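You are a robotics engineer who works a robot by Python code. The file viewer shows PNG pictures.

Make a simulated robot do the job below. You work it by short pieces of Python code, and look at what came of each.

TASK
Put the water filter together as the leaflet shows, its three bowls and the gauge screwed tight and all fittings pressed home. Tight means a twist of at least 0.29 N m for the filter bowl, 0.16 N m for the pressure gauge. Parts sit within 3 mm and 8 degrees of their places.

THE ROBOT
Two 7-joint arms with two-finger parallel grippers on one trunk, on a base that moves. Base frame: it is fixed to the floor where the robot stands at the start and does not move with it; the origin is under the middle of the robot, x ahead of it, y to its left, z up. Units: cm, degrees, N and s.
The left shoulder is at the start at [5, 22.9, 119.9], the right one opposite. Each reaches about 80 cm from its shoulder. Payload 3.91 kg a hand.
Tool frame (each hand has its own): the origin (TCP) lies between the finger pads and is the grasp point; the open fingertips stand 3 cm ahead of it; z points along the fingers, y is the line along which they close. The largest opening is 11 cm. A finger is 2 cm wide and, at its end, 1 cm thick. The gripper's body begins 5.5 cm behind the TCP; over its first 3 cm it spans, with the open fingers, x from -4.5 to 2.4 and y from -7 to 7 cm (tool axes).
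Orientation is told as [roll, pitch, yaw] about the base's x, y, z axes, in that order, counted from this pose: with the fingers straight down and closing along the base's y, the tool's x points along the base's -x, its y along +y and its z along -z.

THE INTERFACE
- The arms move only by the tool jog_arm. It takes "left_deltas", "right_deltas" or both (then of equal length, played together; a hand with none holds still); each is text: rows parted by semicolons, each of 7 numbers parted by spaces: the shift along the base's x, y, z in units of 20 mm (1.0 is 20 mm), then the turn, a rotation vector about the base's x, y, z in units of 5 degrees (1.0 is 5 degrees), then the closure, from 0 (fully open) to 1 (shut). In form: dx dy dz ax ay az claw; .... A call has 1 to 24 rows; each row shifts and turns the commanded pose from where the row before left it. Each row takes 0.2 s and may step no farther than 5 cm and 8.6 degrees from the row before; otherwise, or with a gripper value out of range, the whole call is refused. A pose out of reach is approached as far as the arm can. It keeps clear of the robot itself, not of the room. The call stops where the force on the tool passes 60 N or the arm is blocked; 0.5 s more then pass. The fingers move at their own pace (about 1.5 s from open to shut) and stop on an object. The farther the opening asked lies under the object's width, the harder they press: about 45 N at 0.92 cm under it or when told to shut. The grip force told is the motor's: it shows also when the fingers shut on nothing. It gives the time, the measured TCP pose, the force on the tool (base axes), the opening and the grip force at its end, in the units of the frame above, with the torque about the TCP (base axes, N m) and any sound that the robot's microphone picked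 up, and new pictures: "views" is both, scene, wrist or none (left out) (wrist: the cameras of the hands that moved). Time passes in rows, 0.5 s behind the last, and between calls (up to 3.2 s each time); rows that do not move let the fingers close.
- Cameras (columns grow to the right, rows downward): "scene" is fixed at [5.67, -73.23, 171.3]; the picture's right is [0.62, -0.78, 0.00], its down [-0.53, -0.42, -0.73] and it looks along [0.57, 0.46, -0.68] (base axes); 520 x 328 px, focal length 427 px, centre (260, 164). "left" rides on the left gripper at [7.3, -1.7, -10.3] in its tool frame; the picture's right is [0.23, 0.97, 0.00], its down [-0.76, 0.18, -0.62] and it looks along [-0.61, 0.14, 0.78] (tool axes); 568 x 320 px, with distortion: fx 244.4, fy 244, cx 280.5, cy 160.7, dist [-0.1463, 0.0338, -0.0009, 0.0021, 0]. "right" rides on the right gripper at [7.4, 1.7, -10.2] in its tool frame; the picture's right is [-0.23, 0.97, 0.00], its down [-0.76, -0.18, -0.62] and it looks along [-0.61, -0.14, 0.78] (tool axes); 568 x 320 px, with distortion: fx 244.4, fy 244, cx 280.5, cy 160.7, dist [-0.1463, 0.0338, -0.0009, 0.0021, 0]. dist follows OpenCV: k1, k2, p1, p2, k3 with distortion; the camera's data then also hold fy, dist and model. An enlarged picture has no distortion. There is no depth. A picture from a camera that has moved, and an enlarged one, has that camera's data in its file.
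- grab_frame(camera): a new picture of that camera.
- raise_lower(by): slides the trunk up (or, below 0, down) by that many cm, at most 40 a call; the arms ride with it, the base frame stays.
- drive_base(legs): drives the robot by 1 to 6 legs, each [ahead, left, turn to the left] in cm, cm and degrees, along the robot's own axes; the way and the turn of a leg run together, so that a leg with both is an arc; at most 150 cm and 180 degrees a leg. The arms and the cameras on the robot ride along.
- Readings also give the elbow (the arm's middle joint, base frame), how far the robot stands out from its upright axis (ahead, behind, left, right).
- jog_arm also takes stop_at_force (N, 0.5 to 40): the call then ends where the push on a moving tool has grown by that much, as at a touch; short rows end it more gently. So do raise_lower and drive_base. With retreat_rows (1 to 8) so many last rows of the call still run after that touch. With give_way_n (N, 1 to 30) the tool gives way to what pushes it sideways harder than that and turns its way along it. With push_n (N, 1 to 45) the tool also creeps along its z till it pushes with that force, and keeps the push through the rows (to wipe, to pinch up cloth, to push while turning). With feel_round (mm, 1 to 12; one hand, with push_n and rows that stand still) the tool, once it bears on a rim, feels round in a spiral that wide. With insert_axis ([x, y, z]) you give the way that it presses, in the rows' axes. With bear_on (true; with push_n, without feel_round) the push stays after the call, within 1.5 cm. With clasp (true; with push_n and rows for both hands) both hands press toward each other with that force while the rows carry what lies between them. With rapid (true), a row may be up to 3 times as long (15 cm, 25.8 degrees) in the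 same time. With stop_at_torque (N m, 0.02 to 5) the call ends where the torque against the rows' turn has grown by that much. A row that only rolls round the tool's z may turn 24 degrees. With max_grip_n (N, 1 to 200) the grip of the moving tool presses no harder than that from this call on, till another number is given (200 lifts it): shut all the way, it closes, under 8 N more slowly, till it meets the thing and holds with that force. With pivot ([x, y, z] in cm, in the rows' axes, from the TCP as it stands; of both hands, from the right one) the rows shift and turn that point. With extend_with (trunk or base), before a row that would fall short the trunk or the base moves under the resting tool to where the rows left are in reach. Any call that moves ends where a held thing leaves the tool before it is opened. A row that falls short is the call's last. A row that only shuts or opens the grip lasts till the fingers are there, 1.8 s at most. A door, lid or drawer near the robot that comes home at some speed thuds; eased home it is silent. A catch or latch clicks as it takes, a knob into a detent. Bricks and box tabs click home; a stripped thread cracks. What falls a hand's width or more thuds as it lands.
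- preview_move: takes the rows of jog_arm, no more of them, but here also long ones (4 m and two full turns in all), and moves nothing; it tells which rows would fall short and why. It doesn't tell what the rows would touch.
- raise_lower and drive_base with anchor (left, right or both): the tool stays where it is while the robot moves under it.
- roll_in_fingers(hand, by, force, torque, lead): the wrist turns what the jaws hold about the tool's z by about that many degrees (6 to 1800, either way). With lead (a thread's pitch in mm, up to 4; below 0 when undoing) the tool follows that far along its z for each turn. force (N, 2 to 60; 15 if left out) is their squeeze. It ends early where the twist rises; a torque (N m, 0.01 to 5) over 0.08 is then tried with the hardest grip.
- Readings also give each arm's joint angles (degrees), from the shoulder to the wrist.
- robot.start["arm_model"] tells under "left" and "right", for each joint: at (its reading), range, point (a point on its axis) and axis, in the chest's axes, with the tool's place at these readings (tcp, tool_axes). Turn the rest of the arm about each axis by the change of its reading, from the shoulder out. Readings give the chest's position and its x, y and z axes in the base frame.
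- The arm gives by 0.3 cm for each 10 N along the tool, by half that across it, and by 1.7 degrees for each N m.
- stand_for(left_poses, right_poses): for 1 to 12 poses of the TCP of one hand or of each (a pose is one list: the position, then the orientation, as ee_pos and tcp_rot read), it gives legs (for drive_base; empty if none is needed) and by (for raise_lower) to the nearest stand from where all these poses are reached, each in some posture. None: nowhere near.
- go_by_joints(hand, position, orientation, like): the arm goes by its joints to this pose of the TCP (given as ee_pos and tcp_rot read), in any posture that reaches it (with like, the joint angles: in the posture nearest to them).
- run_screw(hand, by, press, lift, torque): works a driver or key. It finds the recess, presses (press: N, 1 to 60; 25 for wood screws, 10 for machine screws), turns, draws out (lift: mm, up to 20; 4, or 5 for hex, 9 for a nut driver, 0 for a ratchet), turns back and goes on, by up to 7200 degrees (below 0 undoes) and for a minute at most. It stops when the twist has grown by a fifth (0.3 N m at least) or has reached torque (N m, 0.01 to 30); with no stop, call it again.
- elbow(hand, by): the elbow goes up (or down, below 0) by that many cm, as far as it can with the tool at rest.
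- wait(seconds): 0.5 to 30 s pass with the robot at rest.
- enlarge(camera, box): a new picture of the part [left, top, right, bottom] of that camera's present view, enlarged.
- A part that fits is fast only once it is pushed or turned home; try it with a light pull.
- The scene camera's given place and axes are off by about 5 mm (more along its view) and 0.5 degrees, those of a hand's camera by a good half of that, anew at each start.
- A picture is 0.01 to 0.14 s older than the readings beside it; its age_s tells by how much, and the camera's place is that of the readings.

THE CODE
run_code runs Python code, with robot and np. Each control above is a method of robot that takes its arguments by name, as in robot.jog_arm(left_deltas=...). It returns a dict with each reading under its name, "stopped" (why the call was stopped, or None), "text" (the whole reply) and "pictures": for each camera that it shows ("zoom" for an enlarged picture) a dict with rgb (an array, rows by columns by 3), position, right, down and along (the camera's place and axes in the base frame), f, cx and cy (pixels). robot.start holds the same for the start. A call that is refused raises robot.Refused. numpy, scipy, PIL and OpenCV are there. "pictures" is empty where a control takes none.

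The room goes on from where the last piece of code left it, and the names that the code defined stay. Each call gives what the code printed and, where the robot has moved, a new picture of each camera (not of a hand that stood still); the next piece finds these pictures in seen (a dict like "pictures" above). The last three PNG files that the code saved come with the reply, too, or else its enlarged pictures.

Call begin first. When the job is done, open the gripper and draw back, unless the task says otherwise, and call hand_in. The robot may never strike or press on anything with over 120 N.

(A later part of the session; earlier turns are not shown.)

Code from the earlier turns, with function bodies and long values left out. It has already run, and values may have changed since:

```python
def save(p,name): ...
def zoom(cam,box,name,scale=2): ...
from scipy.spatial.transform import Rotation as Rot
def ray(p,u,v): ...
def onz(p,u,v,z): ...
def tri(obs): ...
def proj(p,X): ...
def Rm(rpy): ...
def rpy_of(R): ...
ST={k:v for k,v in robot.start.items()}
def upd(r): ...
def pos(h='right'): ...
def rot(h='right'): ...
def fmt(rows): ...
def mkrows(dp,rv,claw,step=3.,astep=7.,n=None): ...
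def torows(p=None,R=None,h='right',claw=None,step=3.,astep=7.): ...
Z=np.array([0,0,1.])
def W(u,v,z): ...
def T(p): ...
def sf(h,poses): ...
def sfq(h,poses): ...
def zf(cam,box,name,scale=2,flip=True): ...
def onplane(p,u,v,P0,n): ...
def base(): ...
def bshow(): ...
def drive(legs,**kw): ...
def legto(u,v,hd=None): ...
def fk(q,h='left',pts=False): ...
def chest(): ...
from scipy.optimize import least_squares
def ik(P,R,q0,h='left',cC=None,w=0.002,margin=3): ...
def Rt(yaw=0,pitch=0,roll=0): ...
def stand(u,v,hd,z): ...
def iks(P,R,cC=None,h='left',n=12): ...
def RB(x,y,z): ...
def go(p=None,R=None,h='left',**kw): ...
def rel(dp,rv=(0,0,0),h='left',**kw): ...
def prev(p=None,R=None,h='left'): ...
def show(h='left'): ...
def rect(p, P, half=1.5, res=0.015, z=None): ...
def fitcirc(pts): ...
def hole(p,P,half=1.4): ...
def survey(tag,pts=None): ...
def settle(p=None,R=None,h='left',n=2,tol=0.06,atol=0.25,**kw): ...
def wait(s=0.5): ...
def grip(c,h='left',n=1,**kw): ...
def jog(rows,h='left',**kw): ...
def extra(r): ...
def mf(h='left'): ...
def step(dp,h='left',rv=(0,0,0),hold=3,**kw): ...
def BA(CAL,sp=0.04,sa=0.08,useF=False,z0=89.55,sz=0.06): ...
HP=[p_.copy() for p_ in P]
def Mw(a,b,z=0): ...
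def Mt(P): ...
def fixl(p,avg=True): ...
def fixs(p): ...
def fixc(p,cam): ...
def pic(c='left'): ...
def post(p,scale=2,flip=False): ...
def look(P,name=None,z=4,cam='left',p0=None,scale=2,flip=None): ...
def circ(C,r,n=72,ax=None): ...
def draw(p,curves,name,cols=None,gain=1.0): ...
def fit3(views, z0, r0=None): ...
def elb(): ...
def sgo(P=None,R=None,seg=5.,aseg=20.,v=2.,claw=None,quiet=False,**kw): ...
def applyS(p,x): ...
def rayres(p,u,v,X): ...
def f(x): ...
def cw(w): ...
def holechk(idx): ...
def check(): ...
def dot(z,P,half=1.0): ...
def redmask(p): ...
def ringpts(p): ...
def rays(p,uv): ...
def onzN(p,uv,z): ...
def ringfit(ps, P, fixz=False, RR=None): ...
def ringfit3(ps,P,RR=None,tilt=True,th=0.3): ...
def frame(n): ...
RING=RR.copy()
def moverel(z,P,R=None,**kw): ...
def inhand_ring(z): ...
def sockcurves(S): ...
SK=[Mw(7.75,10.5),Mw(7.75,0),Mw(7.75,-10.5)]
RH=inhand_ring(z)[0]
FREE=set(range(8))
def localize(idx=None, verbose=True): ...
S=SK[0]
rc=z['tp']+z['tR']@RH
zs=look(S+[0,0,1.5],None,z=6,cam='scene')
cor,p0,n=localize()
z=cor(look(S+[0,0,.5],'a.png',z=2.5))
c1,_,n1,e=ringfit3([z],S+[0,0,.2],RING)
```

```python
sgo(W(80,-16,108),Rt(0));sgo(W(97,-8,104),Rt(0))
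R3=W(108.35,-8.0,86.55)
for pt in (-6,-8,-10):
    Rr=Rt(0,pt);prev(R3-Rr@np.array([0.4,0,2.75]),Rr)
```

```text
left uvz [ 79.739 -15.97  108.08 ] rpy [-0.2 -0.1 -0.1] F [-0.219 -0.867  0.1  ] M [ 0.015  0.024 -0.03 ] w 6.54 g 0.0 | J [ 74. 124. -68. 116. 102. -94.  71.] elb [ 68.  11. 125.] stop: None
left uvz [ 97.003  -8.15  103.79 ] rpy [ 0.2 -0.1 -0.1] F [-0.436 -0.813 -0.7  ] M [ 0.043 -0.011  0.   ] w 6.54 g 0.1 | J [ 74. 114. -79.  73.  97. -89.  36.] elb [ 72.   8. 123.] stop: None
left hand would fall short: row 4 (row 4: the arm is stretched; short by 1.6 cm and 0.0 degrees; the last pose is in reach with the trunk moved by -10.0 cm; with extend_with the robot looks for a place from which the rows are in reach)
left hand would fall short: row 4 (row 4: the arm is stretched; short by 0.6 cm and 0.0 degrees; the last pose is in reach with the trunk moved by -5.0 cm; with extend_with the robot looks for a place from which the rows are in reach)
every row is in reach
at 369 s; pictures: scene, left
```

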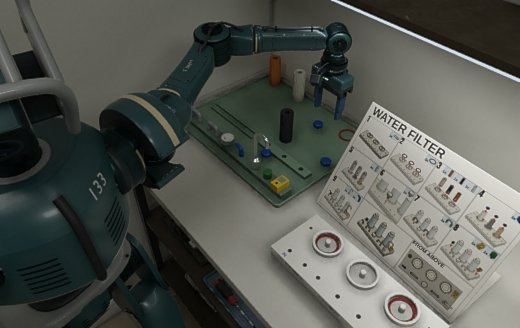

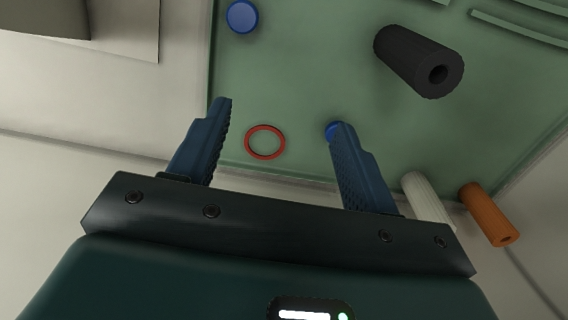

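```python
r=upd(robot.raise_lower(by=-5));extra(r);bshow();show()
Rr=Rt(0,-10)
sgo(R3-Rr@np.array([0.4,0,2.75])+[0,0,6],Rr,claw=cw(7.6));sgo(R3-Rr@np.array([0.4,0,2.75])+[0,0,2],Rr);wait()
z=look(R3,None,z=3);c1,_,n1,e=ringfit3([z],R3,RING);print(T(c1),T(n1),e,'rel',T(c1-z['tp']))
draw(z,[circ(c1+.15*n1,RING[0],ax=frame(n1)),[c1]],'a.png',gain=1.4)
```

```text
base [ 19.3  -14.19 -88.6 ] uv [21.897 -9.715] hd -76.19999999999999 chest [ 22.191  -9.793 115.23 ] out [34.5, 29.5, 77.9, 58.4] trunk [-36.9, 13.4]
left uvz [97.105 -8.148 98.99 ] rpy [ 0.2 -0.2  0. ] F [-0.141  0.174  0.4  ] M [ 0.014 -0.017  0.01 ] w 6.54 g 0.0 | J [ 75. 114. -79.  73.  96. -89.  36.] elb [ 71.   8. 119.] stop: None
left uvz [108.339  -8.156  95.3  ] rpy [-0.1 -9.7 -0.1] F [ 0.088  0.531 -0.3  ] M [-0.005 -0.022  0.01 ] w 7.57 g 0.0 | J [ 73.  94. -81.  34.  94. -77.  16.] elb [ 76.  -1. 116.] stop: None
left uvz [108.194  -8.055  91.17 ] rpy [  0.2 -10.1   0.3] F [0.207 0.455 0.1  ] M [-0.002  0.01  -0.01 ] w 7.57 g 0.0 | J [ 68.  93. -90.  34. 106. -69.  17.] elb [ 76.  -2. 115.] stop: None
[108.708  -8.065  86.498] [-0.002 -0.008  1.   ] 0.012013486511548654 rel [ 0.563  0.104 -4.67 ]
at 374 s; pictures: scene, right, left, a.png
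```

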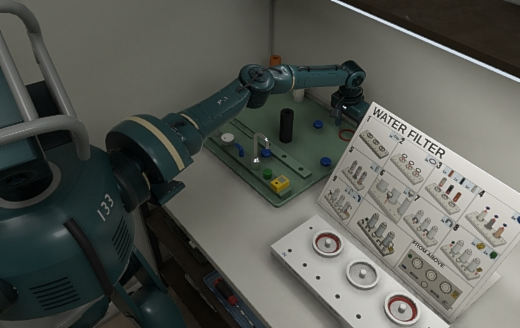

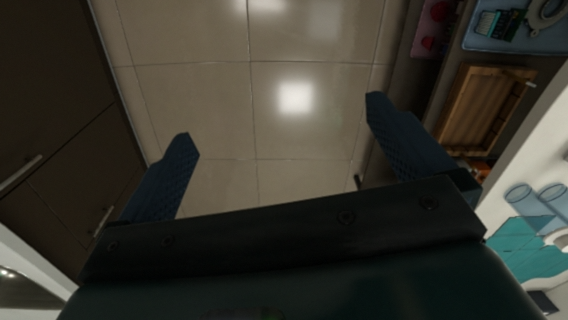

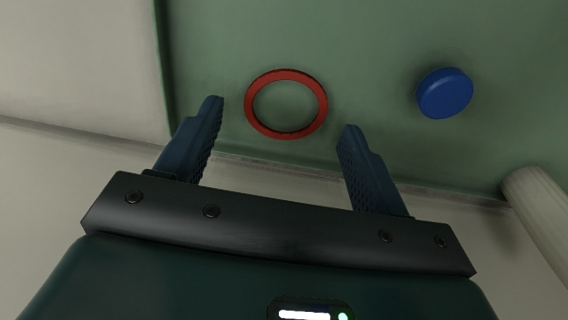

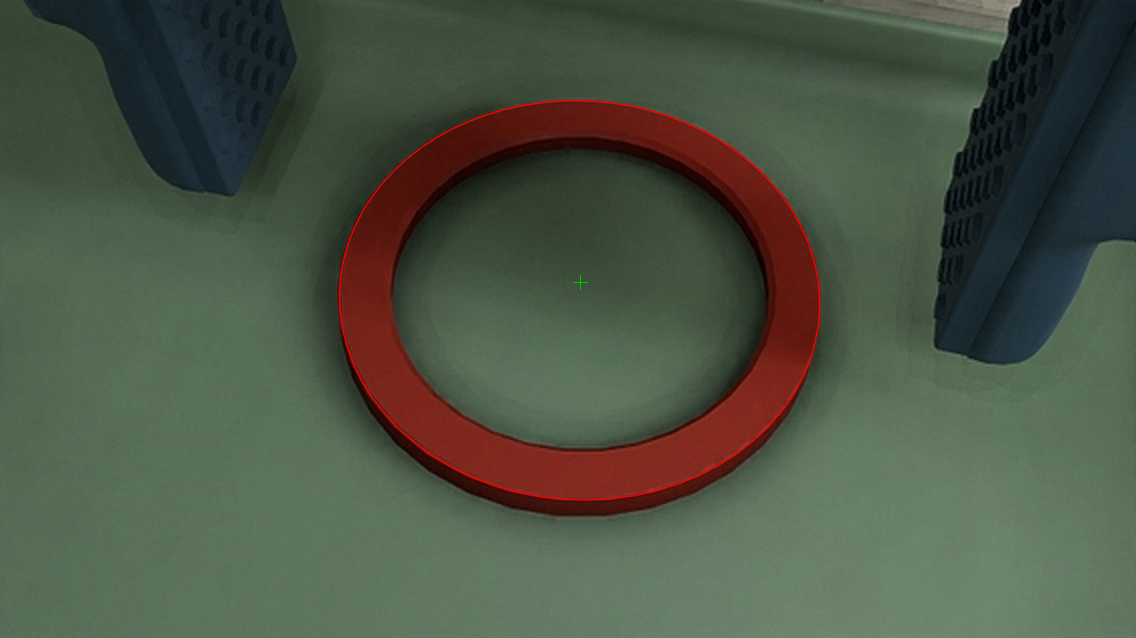

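```python
moverel(z,c1-Rr@np.array([0.35,0,2.85])+[0,0,0.6],Rr,step=0.6,stop_at_force=4);show()
r=rel([0,0,-1.2],n=20,stop_at_force=2);show()
step([0,0,-0.06]);print(mf())
z=look(c1,None,z=3);c1,_,n1,e=ringfit3([z],c1,RING);print('tool frame',z['tR'].T@(c1-z['tp']),z['tR'].T@n1)
grip(1.0,n=2,max_grip_n=8);show()
rel([0,0,1.5],step=0.3);wait();show()
z=look(pos('left')+2.7*rot('left')[:,2],'a.png',z=3);print(inhand_ring(z))
```

```text
left uvz [108.485  -7.796  90.11 ] rpy [  0.2 -10.1  -0.2] F [ 0.391  0.086 -0.3  ] M [0. 0. 0.] w 7.57 g 0.0 | J [ 67.  90. -92.  29. 110. -68.  13.] elb [ 76.  -4. 114.] stop: None
  >> stopped in row 12 (left hand): the force on the tool changed by as much as was asked; the commanded pose now lies on the row's line, as far along as the tool got
STOPPED: stopped in row 12 (left hand): the force on the tool changed by as much as was asked; the commanded pose now lies on the row's line, as far along as the tool got
left uvz [108.421  -7.831  89.52 ] rpy [  0.2 -10.1  -0.2] F [ 0.574 -0.283 -0.3  ] M [ 0.012 -0.008 -0.01 ] w 7.57 g 0.1 | J [ 66.  90. -93.  29. 112. -67.  13.] elb [ 76.  -4. 114.] stop: stopped in row 12 (left hand): the force on the tool changed by as much as was asked; the commanded pose now lies on the row's line, as far along as the tool got
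[0.67  0.168 2.23 ]
tool frame [ 0.353 -0.133  2.943] [-0.175 -0.009 -0.985]
left uvz [108.425  -7.85   89.61 ] rpy [  0.  -10.2  -0.1] F [0.317 0.889 3.2  ] M [0.051 0.001 0.01 ] w 5.48 g 8.3 | J [ 65.  91. -93.  30. 112. -67.  14.] elb [ 76.  -3. 114.] stop: None
left uvz [108.45   -7.824  90.97 ] rpy [ -0.  -10.2   0.1] F [-0.162  0.272  0.2  ] M [-0.015 -0.024 -0.01 ] w 5.48 g 8.9 | J [ 67.  92. -90.  32. 107. -69.  15.] elb [ 76.  -2. 115.] stop: None
(array([ 0.014, -0.005,  2.985]), array([-0.168,  0.003, -0.986]), np.float64(0.011039414701761396))
at 383 s; pictures: scene, left, a.png
```

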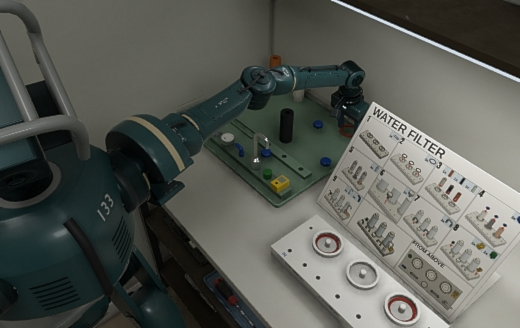

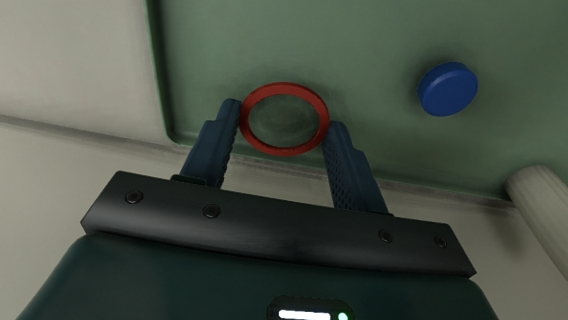

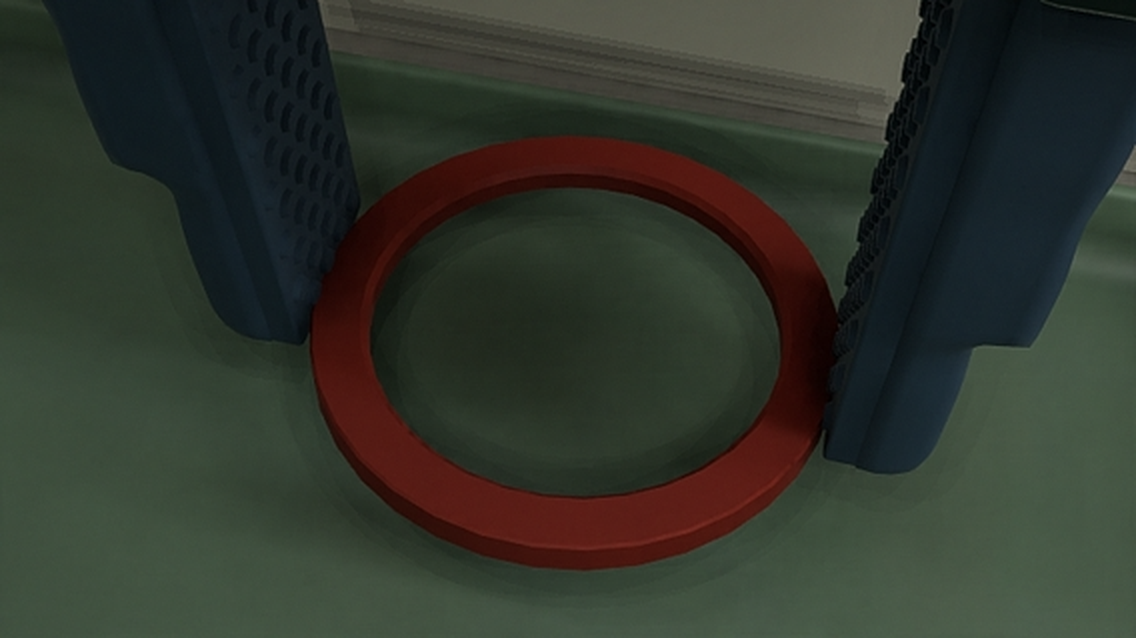

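```python
rel(W(-7.5,0,-0.7),step=0.7);show()
r=rel([0,0,-1.2],n=20,stop_at_force=2);show()
grip(cw(7.4),n=2);rel([0,0,1.0])
Rp=pos('left')+rot('left')@np.array([0,0,2.98]);Rp[2]=86.5
go(Rp+[0,0,4],Rt(0),step=0.7,astep=3);wait()
z=look(Rp,None,z=3);c1,_,n1,e=ringfit3([z],Rp,RING);print(T(c1),T(n1),e,'rel',T(c1-z['tp']))
moverel(z,c1+[0,0,3.3],Rt(0),step=0.5)
r=rel([0,0,-1.2],n=20,stop_at_force=2);show()
step([0,0,-0.06]);print(mf())
grip(1.0,n=2,max_grip_n=8);show()
rel([0,0,2],step=0.4);wait();show()
z=look(pos('left')+2.7*rot('left')[:,2],'a.png',z=3);print(inhand_ring(z))
```

```text
left uvz [100.963  -7.72   90.39 ] rpy [ -0.3 -10.1   0. ] F [ 0.141 -0.174 -0.9  ] M [-0.014  0.017 -0.03 ] w 5.48 g 8.4 | J [ 64. 110. -91.  69. 102. -61.  34.] elb [ 73.   6. 119.] stop: None
  >> stopped in row 16 (left hand): the force on the tool changed by as much as was asked; the commanded pose now lies on the row's line, as far along as the tool got
STOPPED: stopped in row 16 (left hand): the force on the tool changed by as much as was asked; the commanded pose now lies on the row's line, as far along as the tool got
left uvz [101.174  -7.796  89.61 ] rpy [ -0.3 -10.   -0.1] F [ 0.057  1.139 -0.4  ] M [-0.014  0.017 -0.02 ] w 5.48 g 8.5 | J [ 64. 109. -93.  69. 103. -60.  34.] elb [ 73.   5. 119.] stop: stopped in row 16 (left hand): the force on the tool changed by as much as was asked; the commanded pose now lies on the row's line, as far along as the tool got
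[101.421  -7.819  86.582] [ 0.001 -0.005  1.   ] 0.00907397703549373 rel [-0.03  -0.053 -3.925]
  >> stopped in row 11 (left hand): the force on the tool changed by as much as was asked; the commanded pose now lies on the row's line, as far along as the tool got
STOPPED: stopped in row 11 (left hand): the force on the tool changed by as much as was asked; the commanded pose now lies on the row's line, as far along as the tool got
left uvz [101.517  -7.864  89.36 ] rpy [-0.  -0.3  0. ] F [-0.855  0.631 -0.5  ] M [-0.02  -0.004 -0.02 ] w 7.38 g 0.1 | J [ 64. 102. -92.  54. 111. -72.  24.] elb [ 74.   2. 117.] stop: stopped in row 11 (left hand): the force on the tool changed by as much as was asked; the commanded pose now lies on the row's line, as far along as the tool got
[-0.272 -0.111  0.51 ]
left uvz [101.491  -7.839  89.36 ] rpy [-0.  -0.3  0. ] F [-0.772 -0.682  1.1  ] M [-0.037 -0.018 -0.02 ] w 5.49 g 9.0 | J [ 64. 102. -92.  54. 111. -72.  24.] elb [ 74.   2. 117.] stop: None
left uvz [101.632  -7.736  91.29 ] rpy [-0.  -0.3  0. ] F [0.467 0.205 0.5  ] M [-0.028 -0.057  0.   ] w 5.49 g 9.5 | J [ 64. 103. -88.  54. 108. -75.  25.] elb [ 74.   2. 117.] stop: None
(array([-0.069, -0.003,  2.878]), array([ 0.002,  0.003, -1.   ]), np.float64(0.009530773362695921))
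at 401 s; pictures: scene, left, a.png
```

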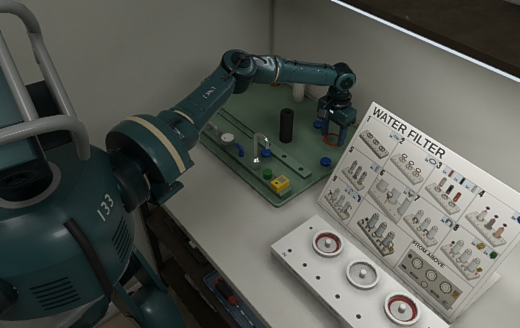

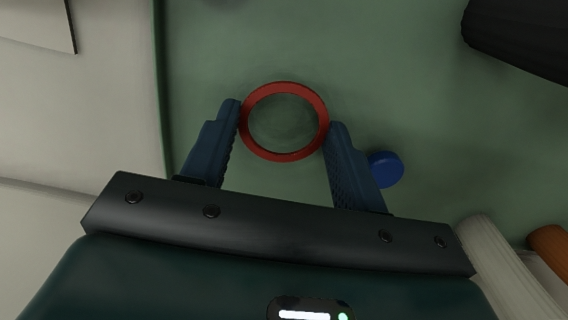

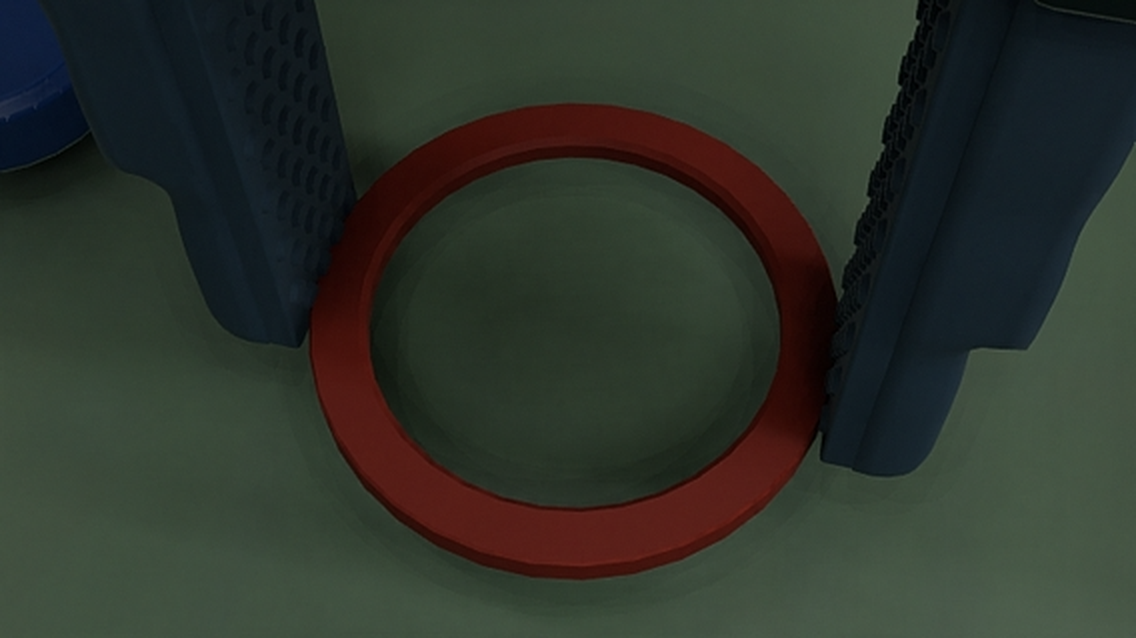

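```python
RH=inhand_ring(z)[0]
sgo(W(101,-8,99));r=upd(robot.raise_lower(by=5));show()
sgo(W(86,-12,107));sgo(W(72,-25,106));sgo(SK[1]+[0,0,10],Rt(0));sgo(SK[1]+[0,0,5.6],Rt(0));wait()
S=SK[1]
cor,p0,n=localize()
moverel(p0,S+[0,0,4.7]-np.r_[(p0['tR']@RH)[:2],0],Rt(0),n=3);wait()
cor,p0,n=localize()
z=cor(look(S+[0,0,1.5],None,z=2.5));print(inhand_ring(z));rc=z['tp']+z['tR']@RH;print('ring-socket',T(rc-S))
draw(z,sockcurves(S),'a.png')
zs=look(S+[0,0,1.5],None,z=6,cam='scene');draw(zs,sockcurves(S)+[circ(rc+[0,0,.15],2.84)],'b.png',gain=1.3)
```

```text
left uvz [100.781  -8.057  99.13 ] rpy [ 0.  -0.3  0.1] F [ 0.488  0.107 -0.4  ] M [-0.017 -0.014  0.02 ] w 5.49 g 9.5 | J [ 63. 108. -72.  58. 100. -87.  28.] elb [ 73.   4. 119.] stop: None
left uvz [100.787  -8.178 104.09 ] rpy [-0.  -0.3  0. ] F [-0.922  0.002  0.1  ] M [-0.005 -0.022 -0.03 ] w 5.49 g 8.6 | J [ 63. 107. -72.  58. 100. -88.  28.] elb [ 73.   4. 124.] stop: None
left uvz [ 86.089 -12.065 107.05 ] rpy [ 0.  -0.4 -0.1] F [ 0.996 -0.805 -1.   ] M [ 0.034 -0.013  0.02 ] w 5.49 g 9.4 | J [ 65. 126. -70. 103. 104. -86.  55.] elb [ 68.  12. 128.] stop: None
left uvz [ 72.021 -24.967 105.95 ] rpy [ 0.1 -0.3  0. ] F [0.445 0.303 0.5  ] M [ 0.012 -0.008  0.   ] w 5.49 g 8.7 | J [ 61. 110. -58. 127. 100. -88.  95.] elb [ 73.   5. 125.] stop: None
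left uvz [ 71.478 -45.175  99.5  ] rpy [-0.2  0.1  0. ] F [ 0.043 -0.195  0.   ] M [ 0.034 -0.013 -0.02 ] w 5.49 g 9.6 | J [ 61.  65. -56.  94.  79. -98. 101.] elb [ 75. -16. 114.] stop: None
left uvz [ 71.41  -45.098  95.06 ] rpy [ 0.1 -0.2 -0.1] F [0.25 0.26 0.  ] M [ 0.004 -0.02   0.02 ] w 5.49 g 9.6 | J [ 56.  64. -57.  94.  76. -93. 101.] elb [ 75. -15. 113.] stop: None
loc [1, 2, 7] [-0.01   0.036 -0.028] [ 0.013 -0.022  0.058] cost 0.6
loc [1, 2, 7] [-0.06   0.011 -0.079] [-0.021  0.033 -0.049] cost 0.9
(array([-0.067,  0.001,  2.881]), array([-0.002, -0.   , -1.   ]), np.float64(0.007616410640508997))
ring-socket [0.015 0.108 1.882]
at 419 s; pictures: scene, right, left, a.png, b.png
```

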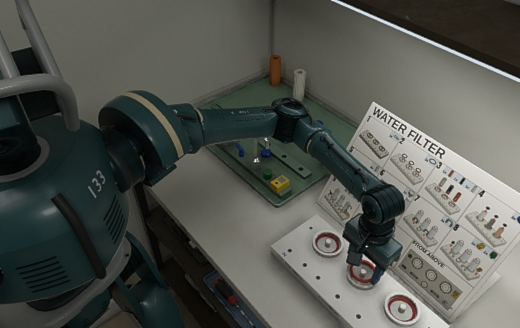

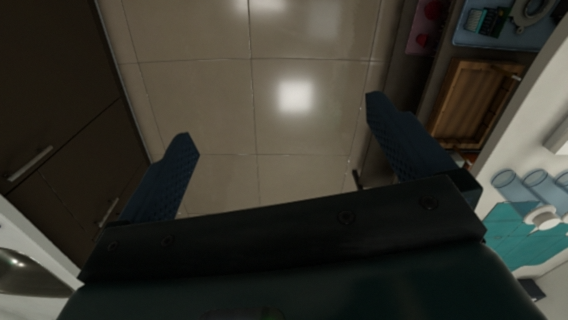

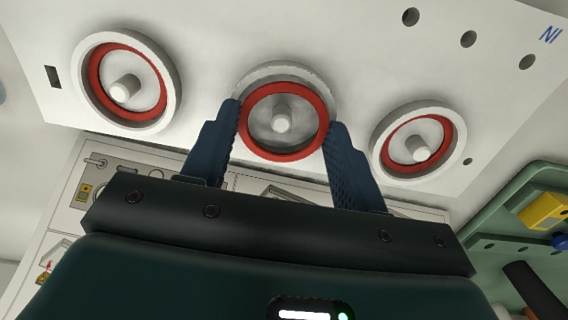

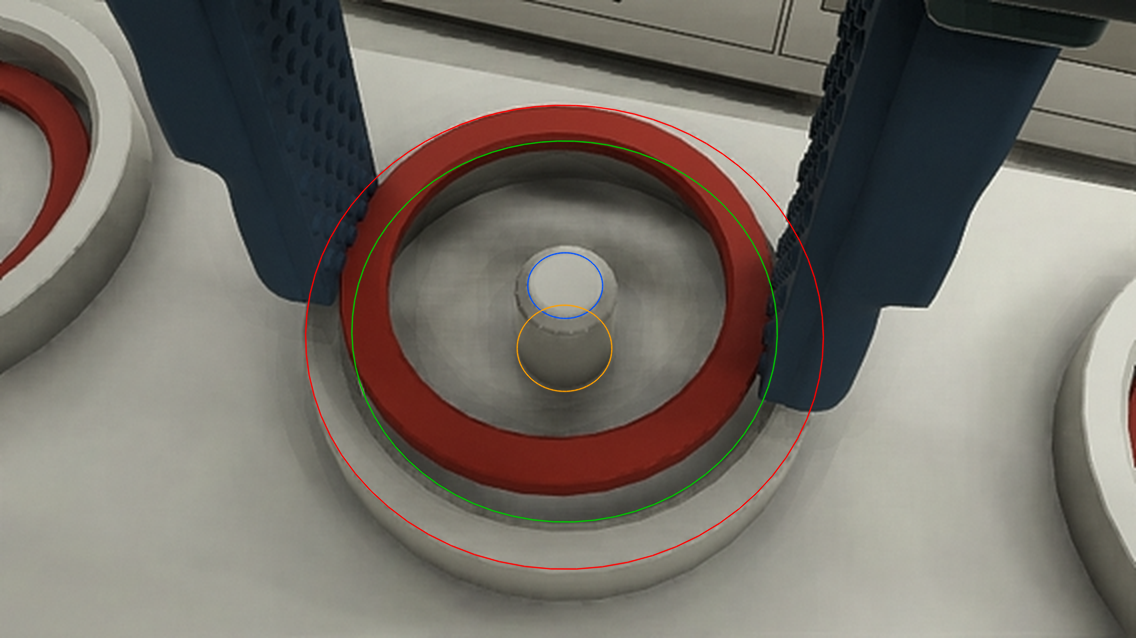

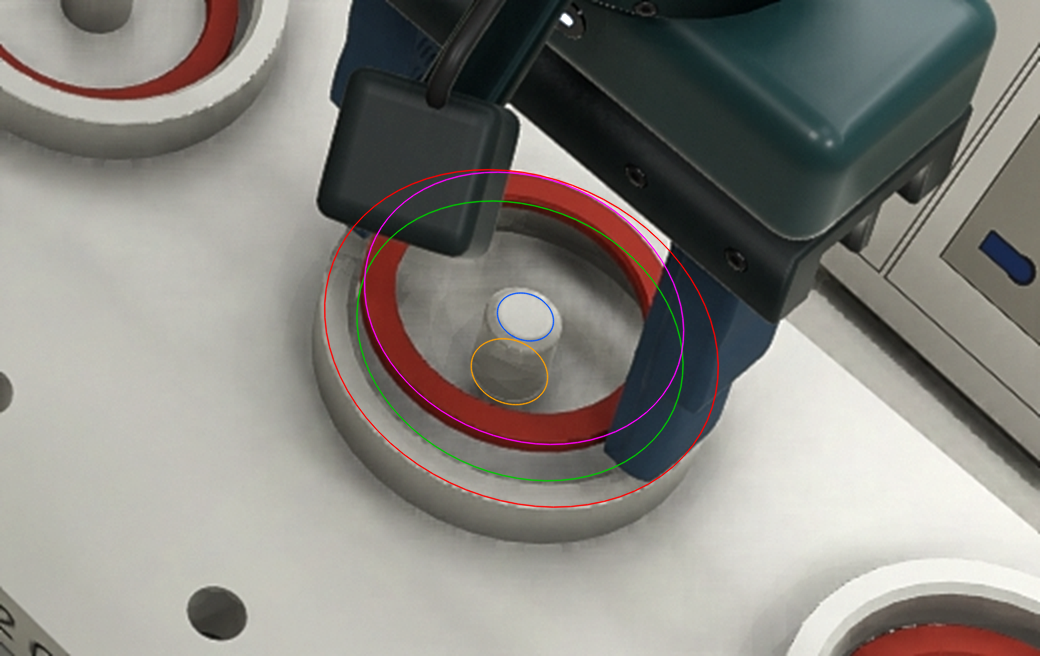

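```python
r=rel(W(-0.02,-0.11,-1.0),n=12,stop_at_force=2);show()
grip(cw(6.6),n=3)
rel([0,0,3]);wait()
z=look(S+[0,0,.5],'a.png',z=1.5);z=look(S+[0,0,.5],None,z=3);c1,_,n1,e=ringfit3([z],S+[0,0,.2],RING);print('seated',T(c1-S),T(n1),e)
sgo(W(72,-43,106));sgo(W(78,-16,109));sgo(W(92.3,2.7,104));sgo(W(92.3,2.7,101.2),Rt(0));wait()
ZC=96.9;PK=W(92.28,2.72,ZC)
z=look(PK,None,z=3);draw(z,[[PK],circ(PK,1.95),circ(PK,.72)],'b.png',gain=2.5)
```

```text
>> stopped in row 8 (left hand): the force on the tool changed by as much as was asked; the commanded pose now lies on the row's line, as far along as the tool got
STOPPED: stopped in row 8 (left hand): the force on the tool changed by as much as was asked; the commanded pose now lies on the row's line, as far along as the tool got
left uvz [ 71.652 -45.127  93.76 ] rpy [-0.2  0.   0. ] F [-0.357  0.229 -0.2  ] M [0.029 0.006 0.01 ] w 5.49 g 9.0 | J [ 55.  64. -57.  93.  76. -91. 100.] elb [ 75. -15. 113.] stop: stopped in row 8 (left hand): the force on the tool changed by as much as was asked; the commanded pose now lies on the row's line, as far along as the tool got
seated [ 0.131 -0.014  0.258] [0.002 0.    1.   ] 0.010092833859160377
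left uvz [ 72.132 -43.168 106.26 ] rpy [-0.2  0.   0. ] F [-0.25 -0.26  0.5 ] M [ 0.    0.   -0.04] w 6.58 g 0.1 | J [  66.   68.  -50.   98.   83. -108.  102.] elb [ 76. -15. 116.] stop: None
left uvz [ 77.907 -16.158 109.01 ] rpy [-0.3  0.   0. ] F [-0.727  0.045 -0.8  ] M [ 0.005  0.022 -0.01 ] w 6.58 g 0.0 | J [ 66. 127. -64. 120. 106. -88.  72.] elb [ 67.  12. 128.] stop: None
left uvz [ 92.294   2.743 103.96 ] rpy [-0.3  0.1  0. ] F [0.207 0.455 0.6  ] M [ 0.022 -0.005  0.02 ] w 6.58 g 0.0 | J [ 73. 132. -86.  83. 103. -83.  26.] elb [ 65.  14. 126.] stop: None
left uvz [ 92.321   2.575 101.31 ] rpy [ 0.1 -0.1  0. ] F [-0.369 -0.184  0.   ] M [0.013 0.034 0.   ] w 6.58 g 0.0 | J [ 74. 131. -90.  83. 102. -79.  27.] elb [ 65.  14. 125.] stop: None
at 439 s; pictures: scene, left, a.png, b.png
```

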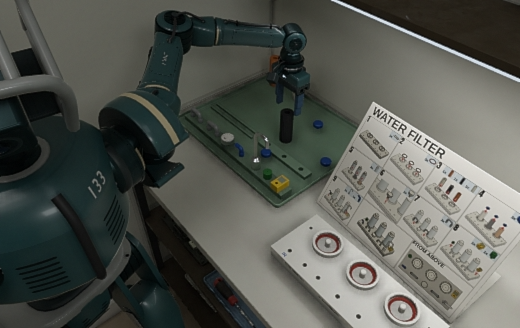

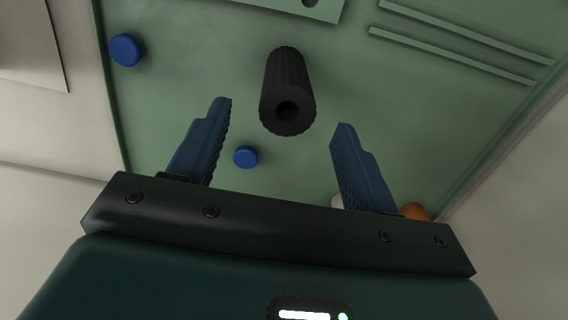

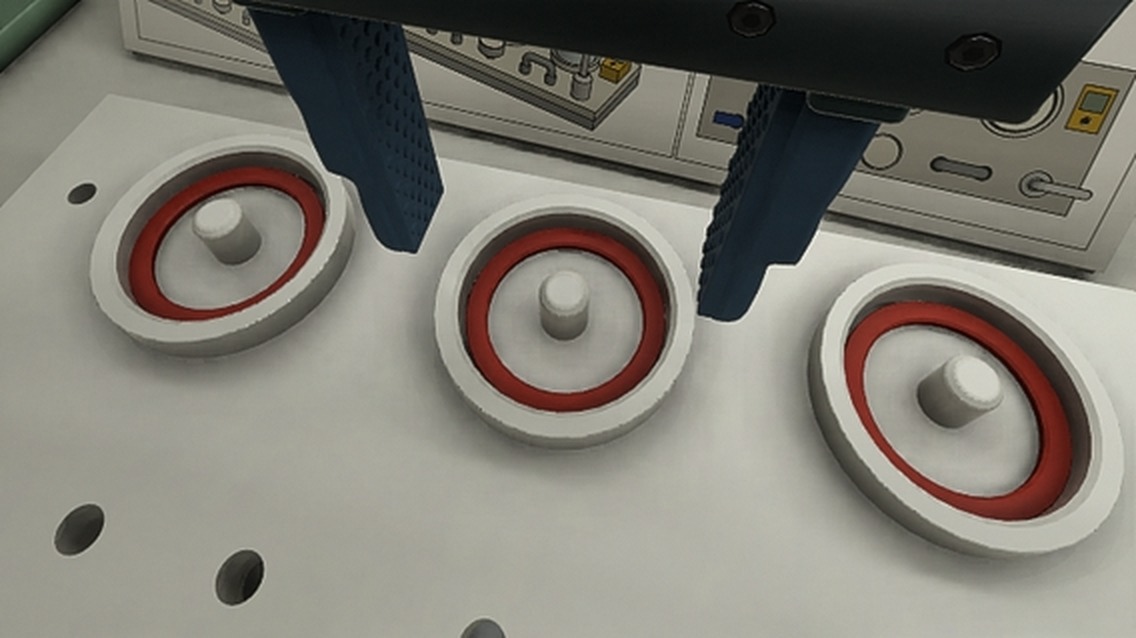

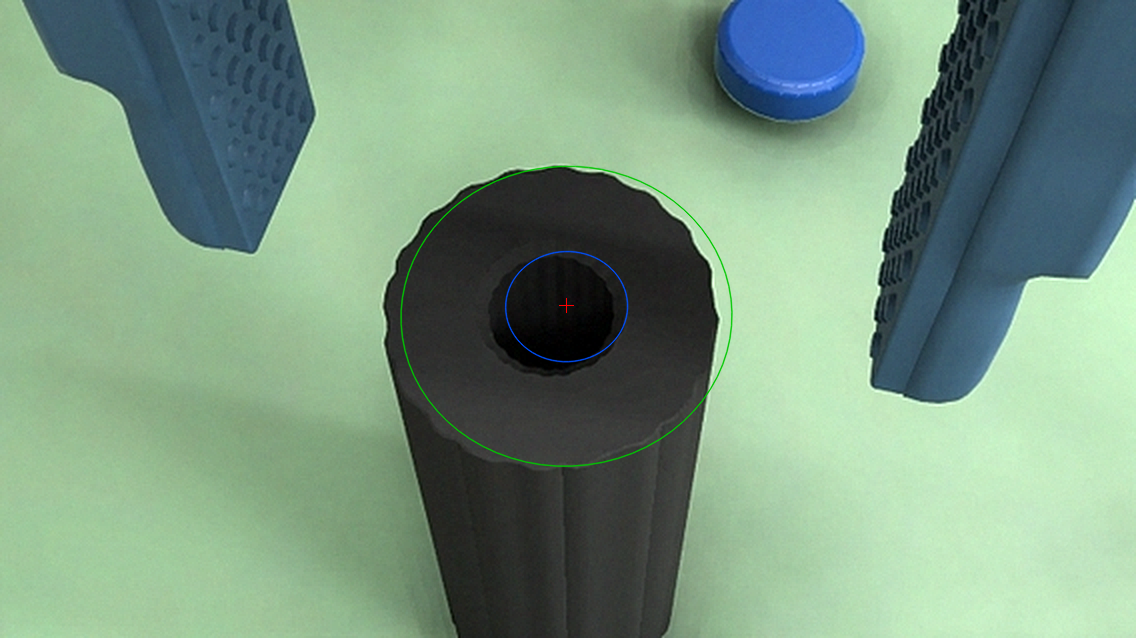

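```python
PK=onz(z,552,309,ZC);print(T(PK))
moverel(z,PK+[0,0,-0.3],Rt(0),step=1.0,stop_at_force=5);wait();show()
grip(1.0,n=2,max_grip_n=20);show()
z=look(PK-[0,0,3],None,z=2.2)
def cylcurves(top,n,L=10.55,r=1.95,rb=.75): return [circ(top,r,ax=frame(n)),circ(top,rb,ax=frame(n)),circ(top-L*n,r,ax=frame(n))]
draw(z,cylcurves(PK,Z),'a.png',gain=2.5)
zK0=z
rel([0,0,3],step=1.0);wait();show()
z=look(PK,None,z=2.2);top=z['tp']+z['tR']@(zK0['tR'].T@(PK-zK0['tp']));nn=z['tR']@zK0['tR'].T@Z
draw(z,cylcurves(top,nn),'b.png',gain=2.5);print(zK0['tR'].T@(PK-zK0['tp']),zK0['tR'].T@Z)
```

```text
[92.186  2.871 96.9  ]
left uvz [92.109  3.071 96.76 ] rpy [ 0.2  0.2 -0.1] F [ 0.791 -0.338 -0.6  ] M [ 0.003  0.031 -0.02 ] w 6.58 g 0.1 | J [ 77. 130. -99.  83. 101. -73.  27.] elb [ 66.  14. 124.] stop: None
left uvz [92.107  3.081 96.77 ] rpy [ 0.2  0.2 -0.1] F [ 1.367  0.301 -0.5  ] M [-0.031  0.003  0.   ] w 3.84 g 17.2 | J [ 77. 130. -99.  83. 101. -73.  27.] elb [ 66.  14. 124.] stop: None
left uvz [92.066  2.99  99.55 ] rpy [ 0.2  0.2 -0.1] F [-0.553  0.186 -0.9  ] M [-0.025 -0.026  0.03 ] w 3.84 g 16.7 | J [ 75. 131. -93.  83. 102. -77.  27.] elb [ 65.  14. 125.] stop: None
[-0.046 -0.176 -0.195] [ 0.004  0.002 -1.   ]
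at 445 s; pictures: scene, left, a.png, b.png
```

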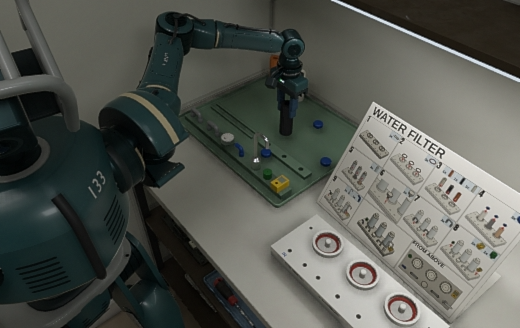

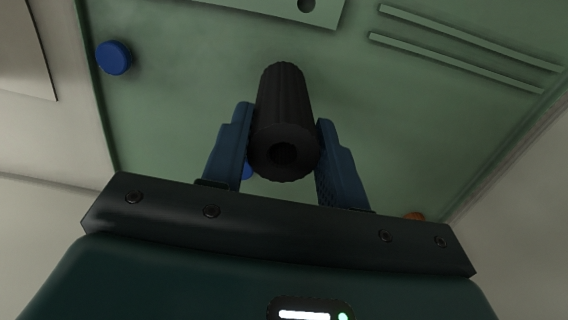

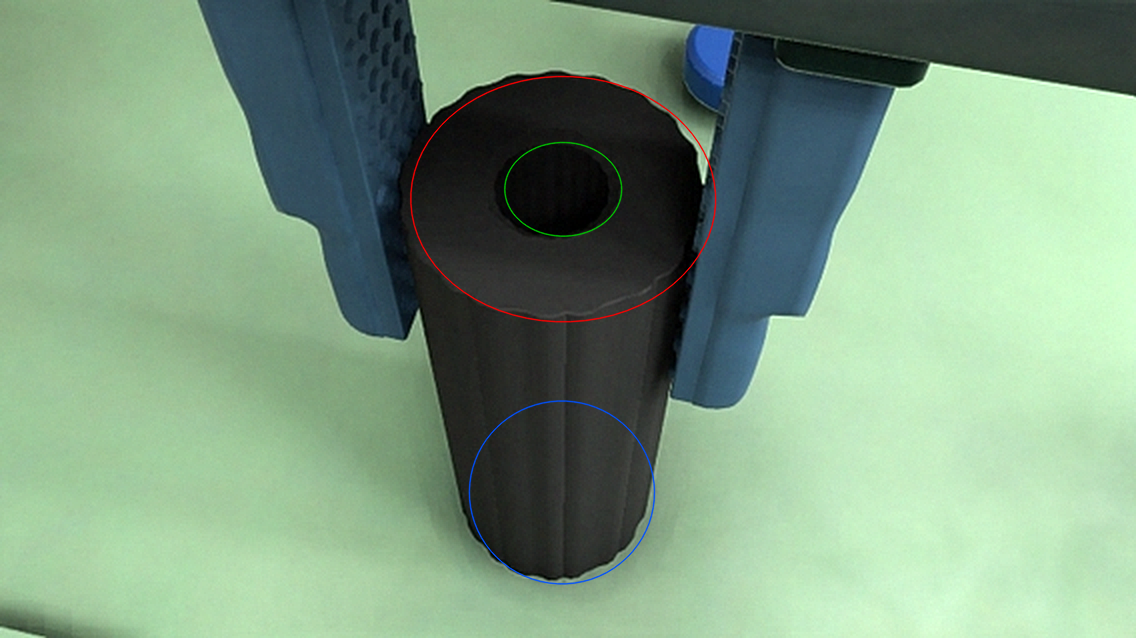

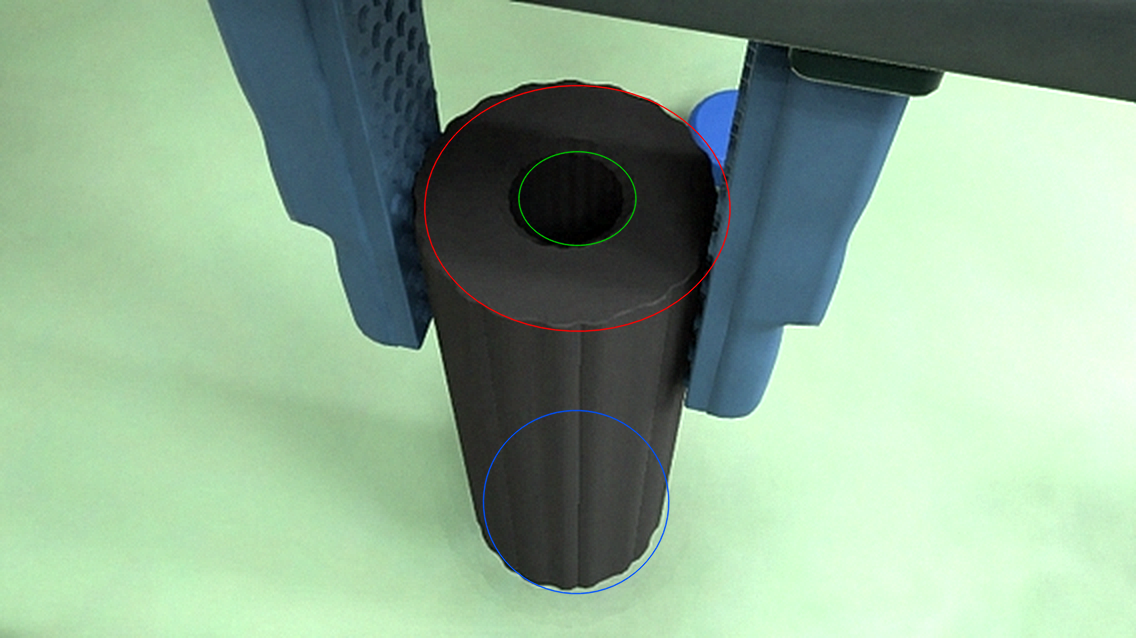

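```python
HB=np.array([-0.13,0,10.35]);HN=np.array([0,0,-1.])
def hcyl(z,r=1.95,L=10.55): n=z['tR']@HN;b=z['tp']+z['tR']@HB;return cylcurves(b+L*n,n,L,r)
def alignover(S,h,R,HBv=None,it=2,tol=0.05):
    HBv=HB if HBv is None else HBv
    for i in range(it+1):
        cor,p0,n=localize()
        e=S+[0,0,h]-(p0['tp']+p0['tR']@HBv);ea=Rot.from_matrix(R@p0['tR'].T).as_rotvec(degrees=True)
        print('  err',T(e),ea)
        if i==it or (np.linalg.norm(e[:2])<tol and abs(e[2])<0.2 and np.linalg.norm(ea)<0.4): break
        if i>0 and np.linalg.norm(ea)<0.4: rel(e,n=2)
        else: moverel(p0,S+[0,0,h]-R@HBv,R,n=3)
        wait()
    return cor,p0
sgo(W(92,2.7,104));sgo(W(86,-12,106));sgo(W(73,-20,108));sgo(S+[0,0,16],Rt(0));sgo(S+[0,0,13.3],Rt(0));wait()
cor,p0=alignover(S,2.4,Rt(0))
z=cor(look(S+[0,0,4],None,z=2.2));draw(z,hcyl(z)+sockcurves(S)[:2],'a.png',gain=1.5)
zs=look(S+[0,0,3],None,z=6,cam='scene');draw(zs,hcyl(z)+sockcurves(S)[:2],'b.png',gain=1.3)
```

```text
left uvz [ 92.242   2.793 104.   ] rpy [ 0.2  0.3 -0.1] F [-0.25 -0.26 -0.9 ] M [0.029 0.006 0.   ] w 3.84 g 16.7 | J [ 73. 132. -86.  83. 102. -83.  27.] elb [ 65.  14. 126.] stop: None
left uvz [ 85.734 -11.846 105.93 ] rpy [ 0.2  0.2 -0.1] F [ 0.748 -0.143 -1.   ] M [0.025 0.026 0.01 ] w 3.84 g 17.2 | J [ 67. 126. -74. 104. 102. -85.  56.] elb [ 67.  12. 128.] stop: None
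left uvz [ 73.075 -20.118 108.21 ] rpy [ 0.2  0.2 -0.1] F [-0.119  0.076 -0.3  ] M [-0.011  0.049  0.01 ] w 3.84 g 17.3 | J [ 65. 121. -60. 128. 105. -89.  86.] elb [ 69.  10. 127.] stop: None
left uvz [ 71.659 -45.115 105.33 ] rpy [-0.1  0.   0.4] F [ 0.357 -0.229 -0.8  ] M [0.01  0.002 0.05 ] w 3.84 g 16.5 | J [  66.   64.  -51.   94.   80. -108.  102.] elb [ 75. -16. 116.] stop: None
left uvz [ 71.693 -45.128 102.9  ] rpy [-0.1  0.  -0.1] F [-0.064  0.293  0.2  ] M [ 0.005  0.022 -0.02 ] w 3.84 g 17.2 | J [  63.   64.  -51.   94.   79. -105.  101.] elb [ 75. -16. 115.] stop: None
loc [0, 1, 7] [-0.064 -0.024 -0.016] [-0.001  0.009  0.01 ] cost 0.3
  err [-0.132  0.065 -0.62 ] [ 0.118 -0.02   0.042]
loc [0, 1, 7] [ 0.012 -0.015  0.009] [ 0.003 -0.008 -0.003] cost 0.1
  err [0.057 0.073 0.039] [ 0.192 -0.041  0.043]
loc [0, 1, 7] [-0.012 -0.053 -0.077] [-0.02  -0.015  0.061] cost 0.9
  err [-0.016 -0.008 -0.014] [ 0.152 -0.019  0.066]
at 464 s; pictures: scene, left, a.png, b.png
```

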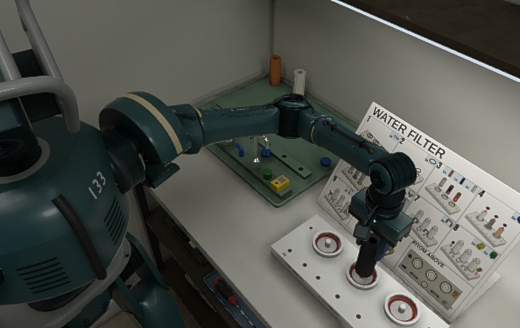

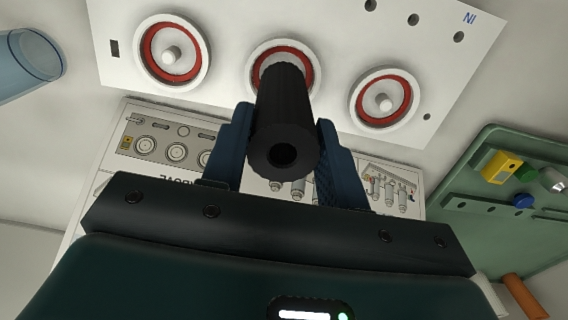

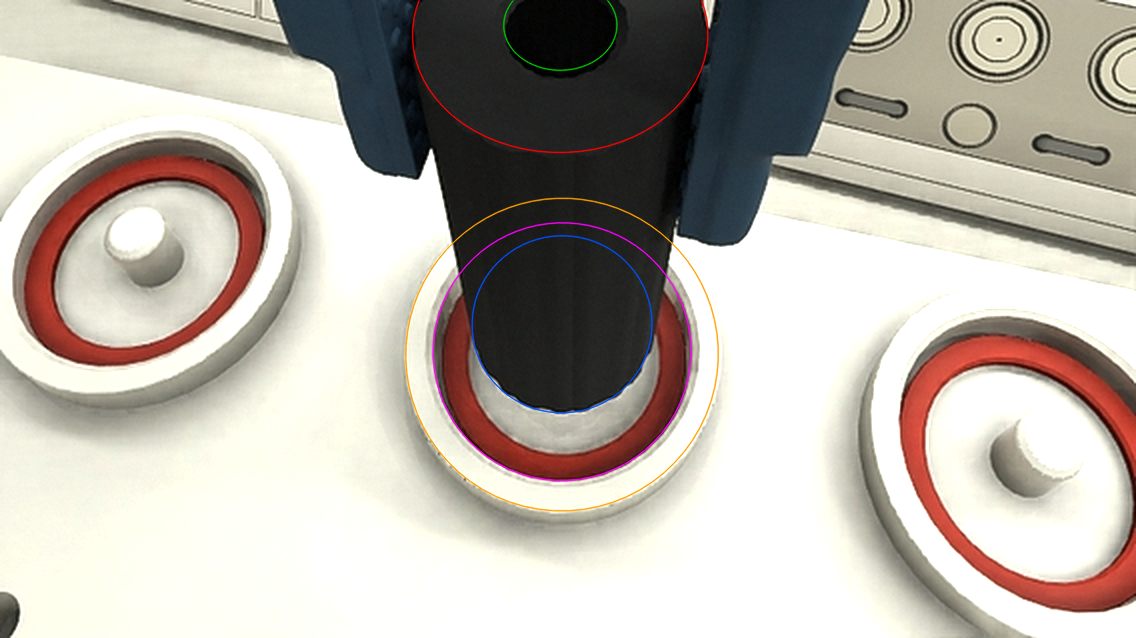

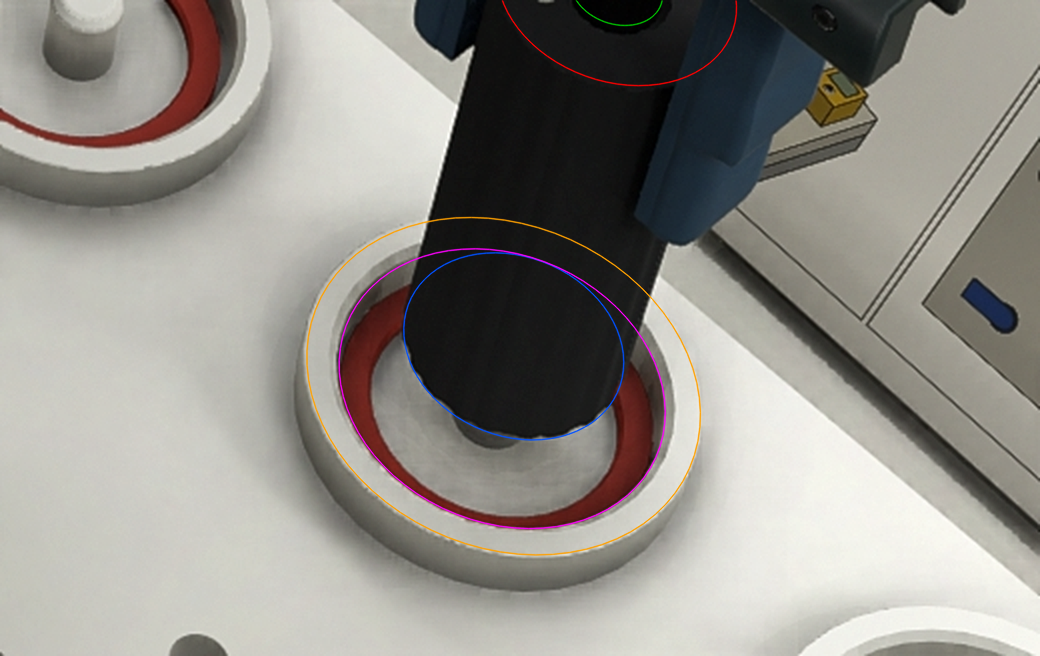

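```python
def botpos():
    cor,p0,n=localize(verbose=False);return p0['tp']+p0['tR']@HB,cor
r=rel([0,0,-2.8],n=24,stop_at_force=5);show()
b,cor=botpos();print('bottom',T(b-S))
for i in range(4):
    step([0,0,-0.12]);print(T(pos('left')),mf(),ST['left_moment'])
    if mf()[2]>8:break
b,cor=botpos();print('bottom',T(b-S))
z=cor(look(S+[0,0,4],None,z=2.2));draw(z,hcyl(z)+sockcurves(S)[:2],'a.png',gain=1.5)
```

```text
>> stopped in row 24 (left hand): the force on the tool changed by as much as was asked; the commanded pose now lies on the row's line, as far along as the tool got
STOPPED: stopped in row 24 (left hand): the force on the tool changed by as much as was asked; the commanded pose now lies on the row's line, as far along as the tool got
left uvz [ 71.498 -44.986  99.86 ] rpy [ 0.2  0.2 -0.1] F [0.164 0.65  0.4  ] M [ 0.    0.   -0.01] w 3.84 g 17.1 | J [  60.   64.  -52.   94.   78. -101.  101.] elb [ 75. -16. 114.] stop: stopped in row 24 (left hand): the force on the tool changed by as much as was asked; the commanded pose now lies on the row's line, as far along as the tool got
bottom [-0.027  0.074 -0.066]
[ 71.498 -44.986  99.86 ] [ 0.055 -0.295  2.26 ] [0.0, 0.02, -0.02]
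[ 71.48  -44.949  99.86 ] [ 1.662 -0.853  4.37 ] [-0.01, -0.05, 0.02]
[ 71.494 -44.967  99.86 ] [ 0.864 -0.158  6.24 ] [0.07, 0.03, -0.01]
[ 71.496 -44.977  99.85 ] [ 0.553 -0.001  9.63 ] [0.16, -0.01, 0.01]
bottom [-0.025  0.073 -0.065]
at 472 s; pictures: scene, left, a.png
```

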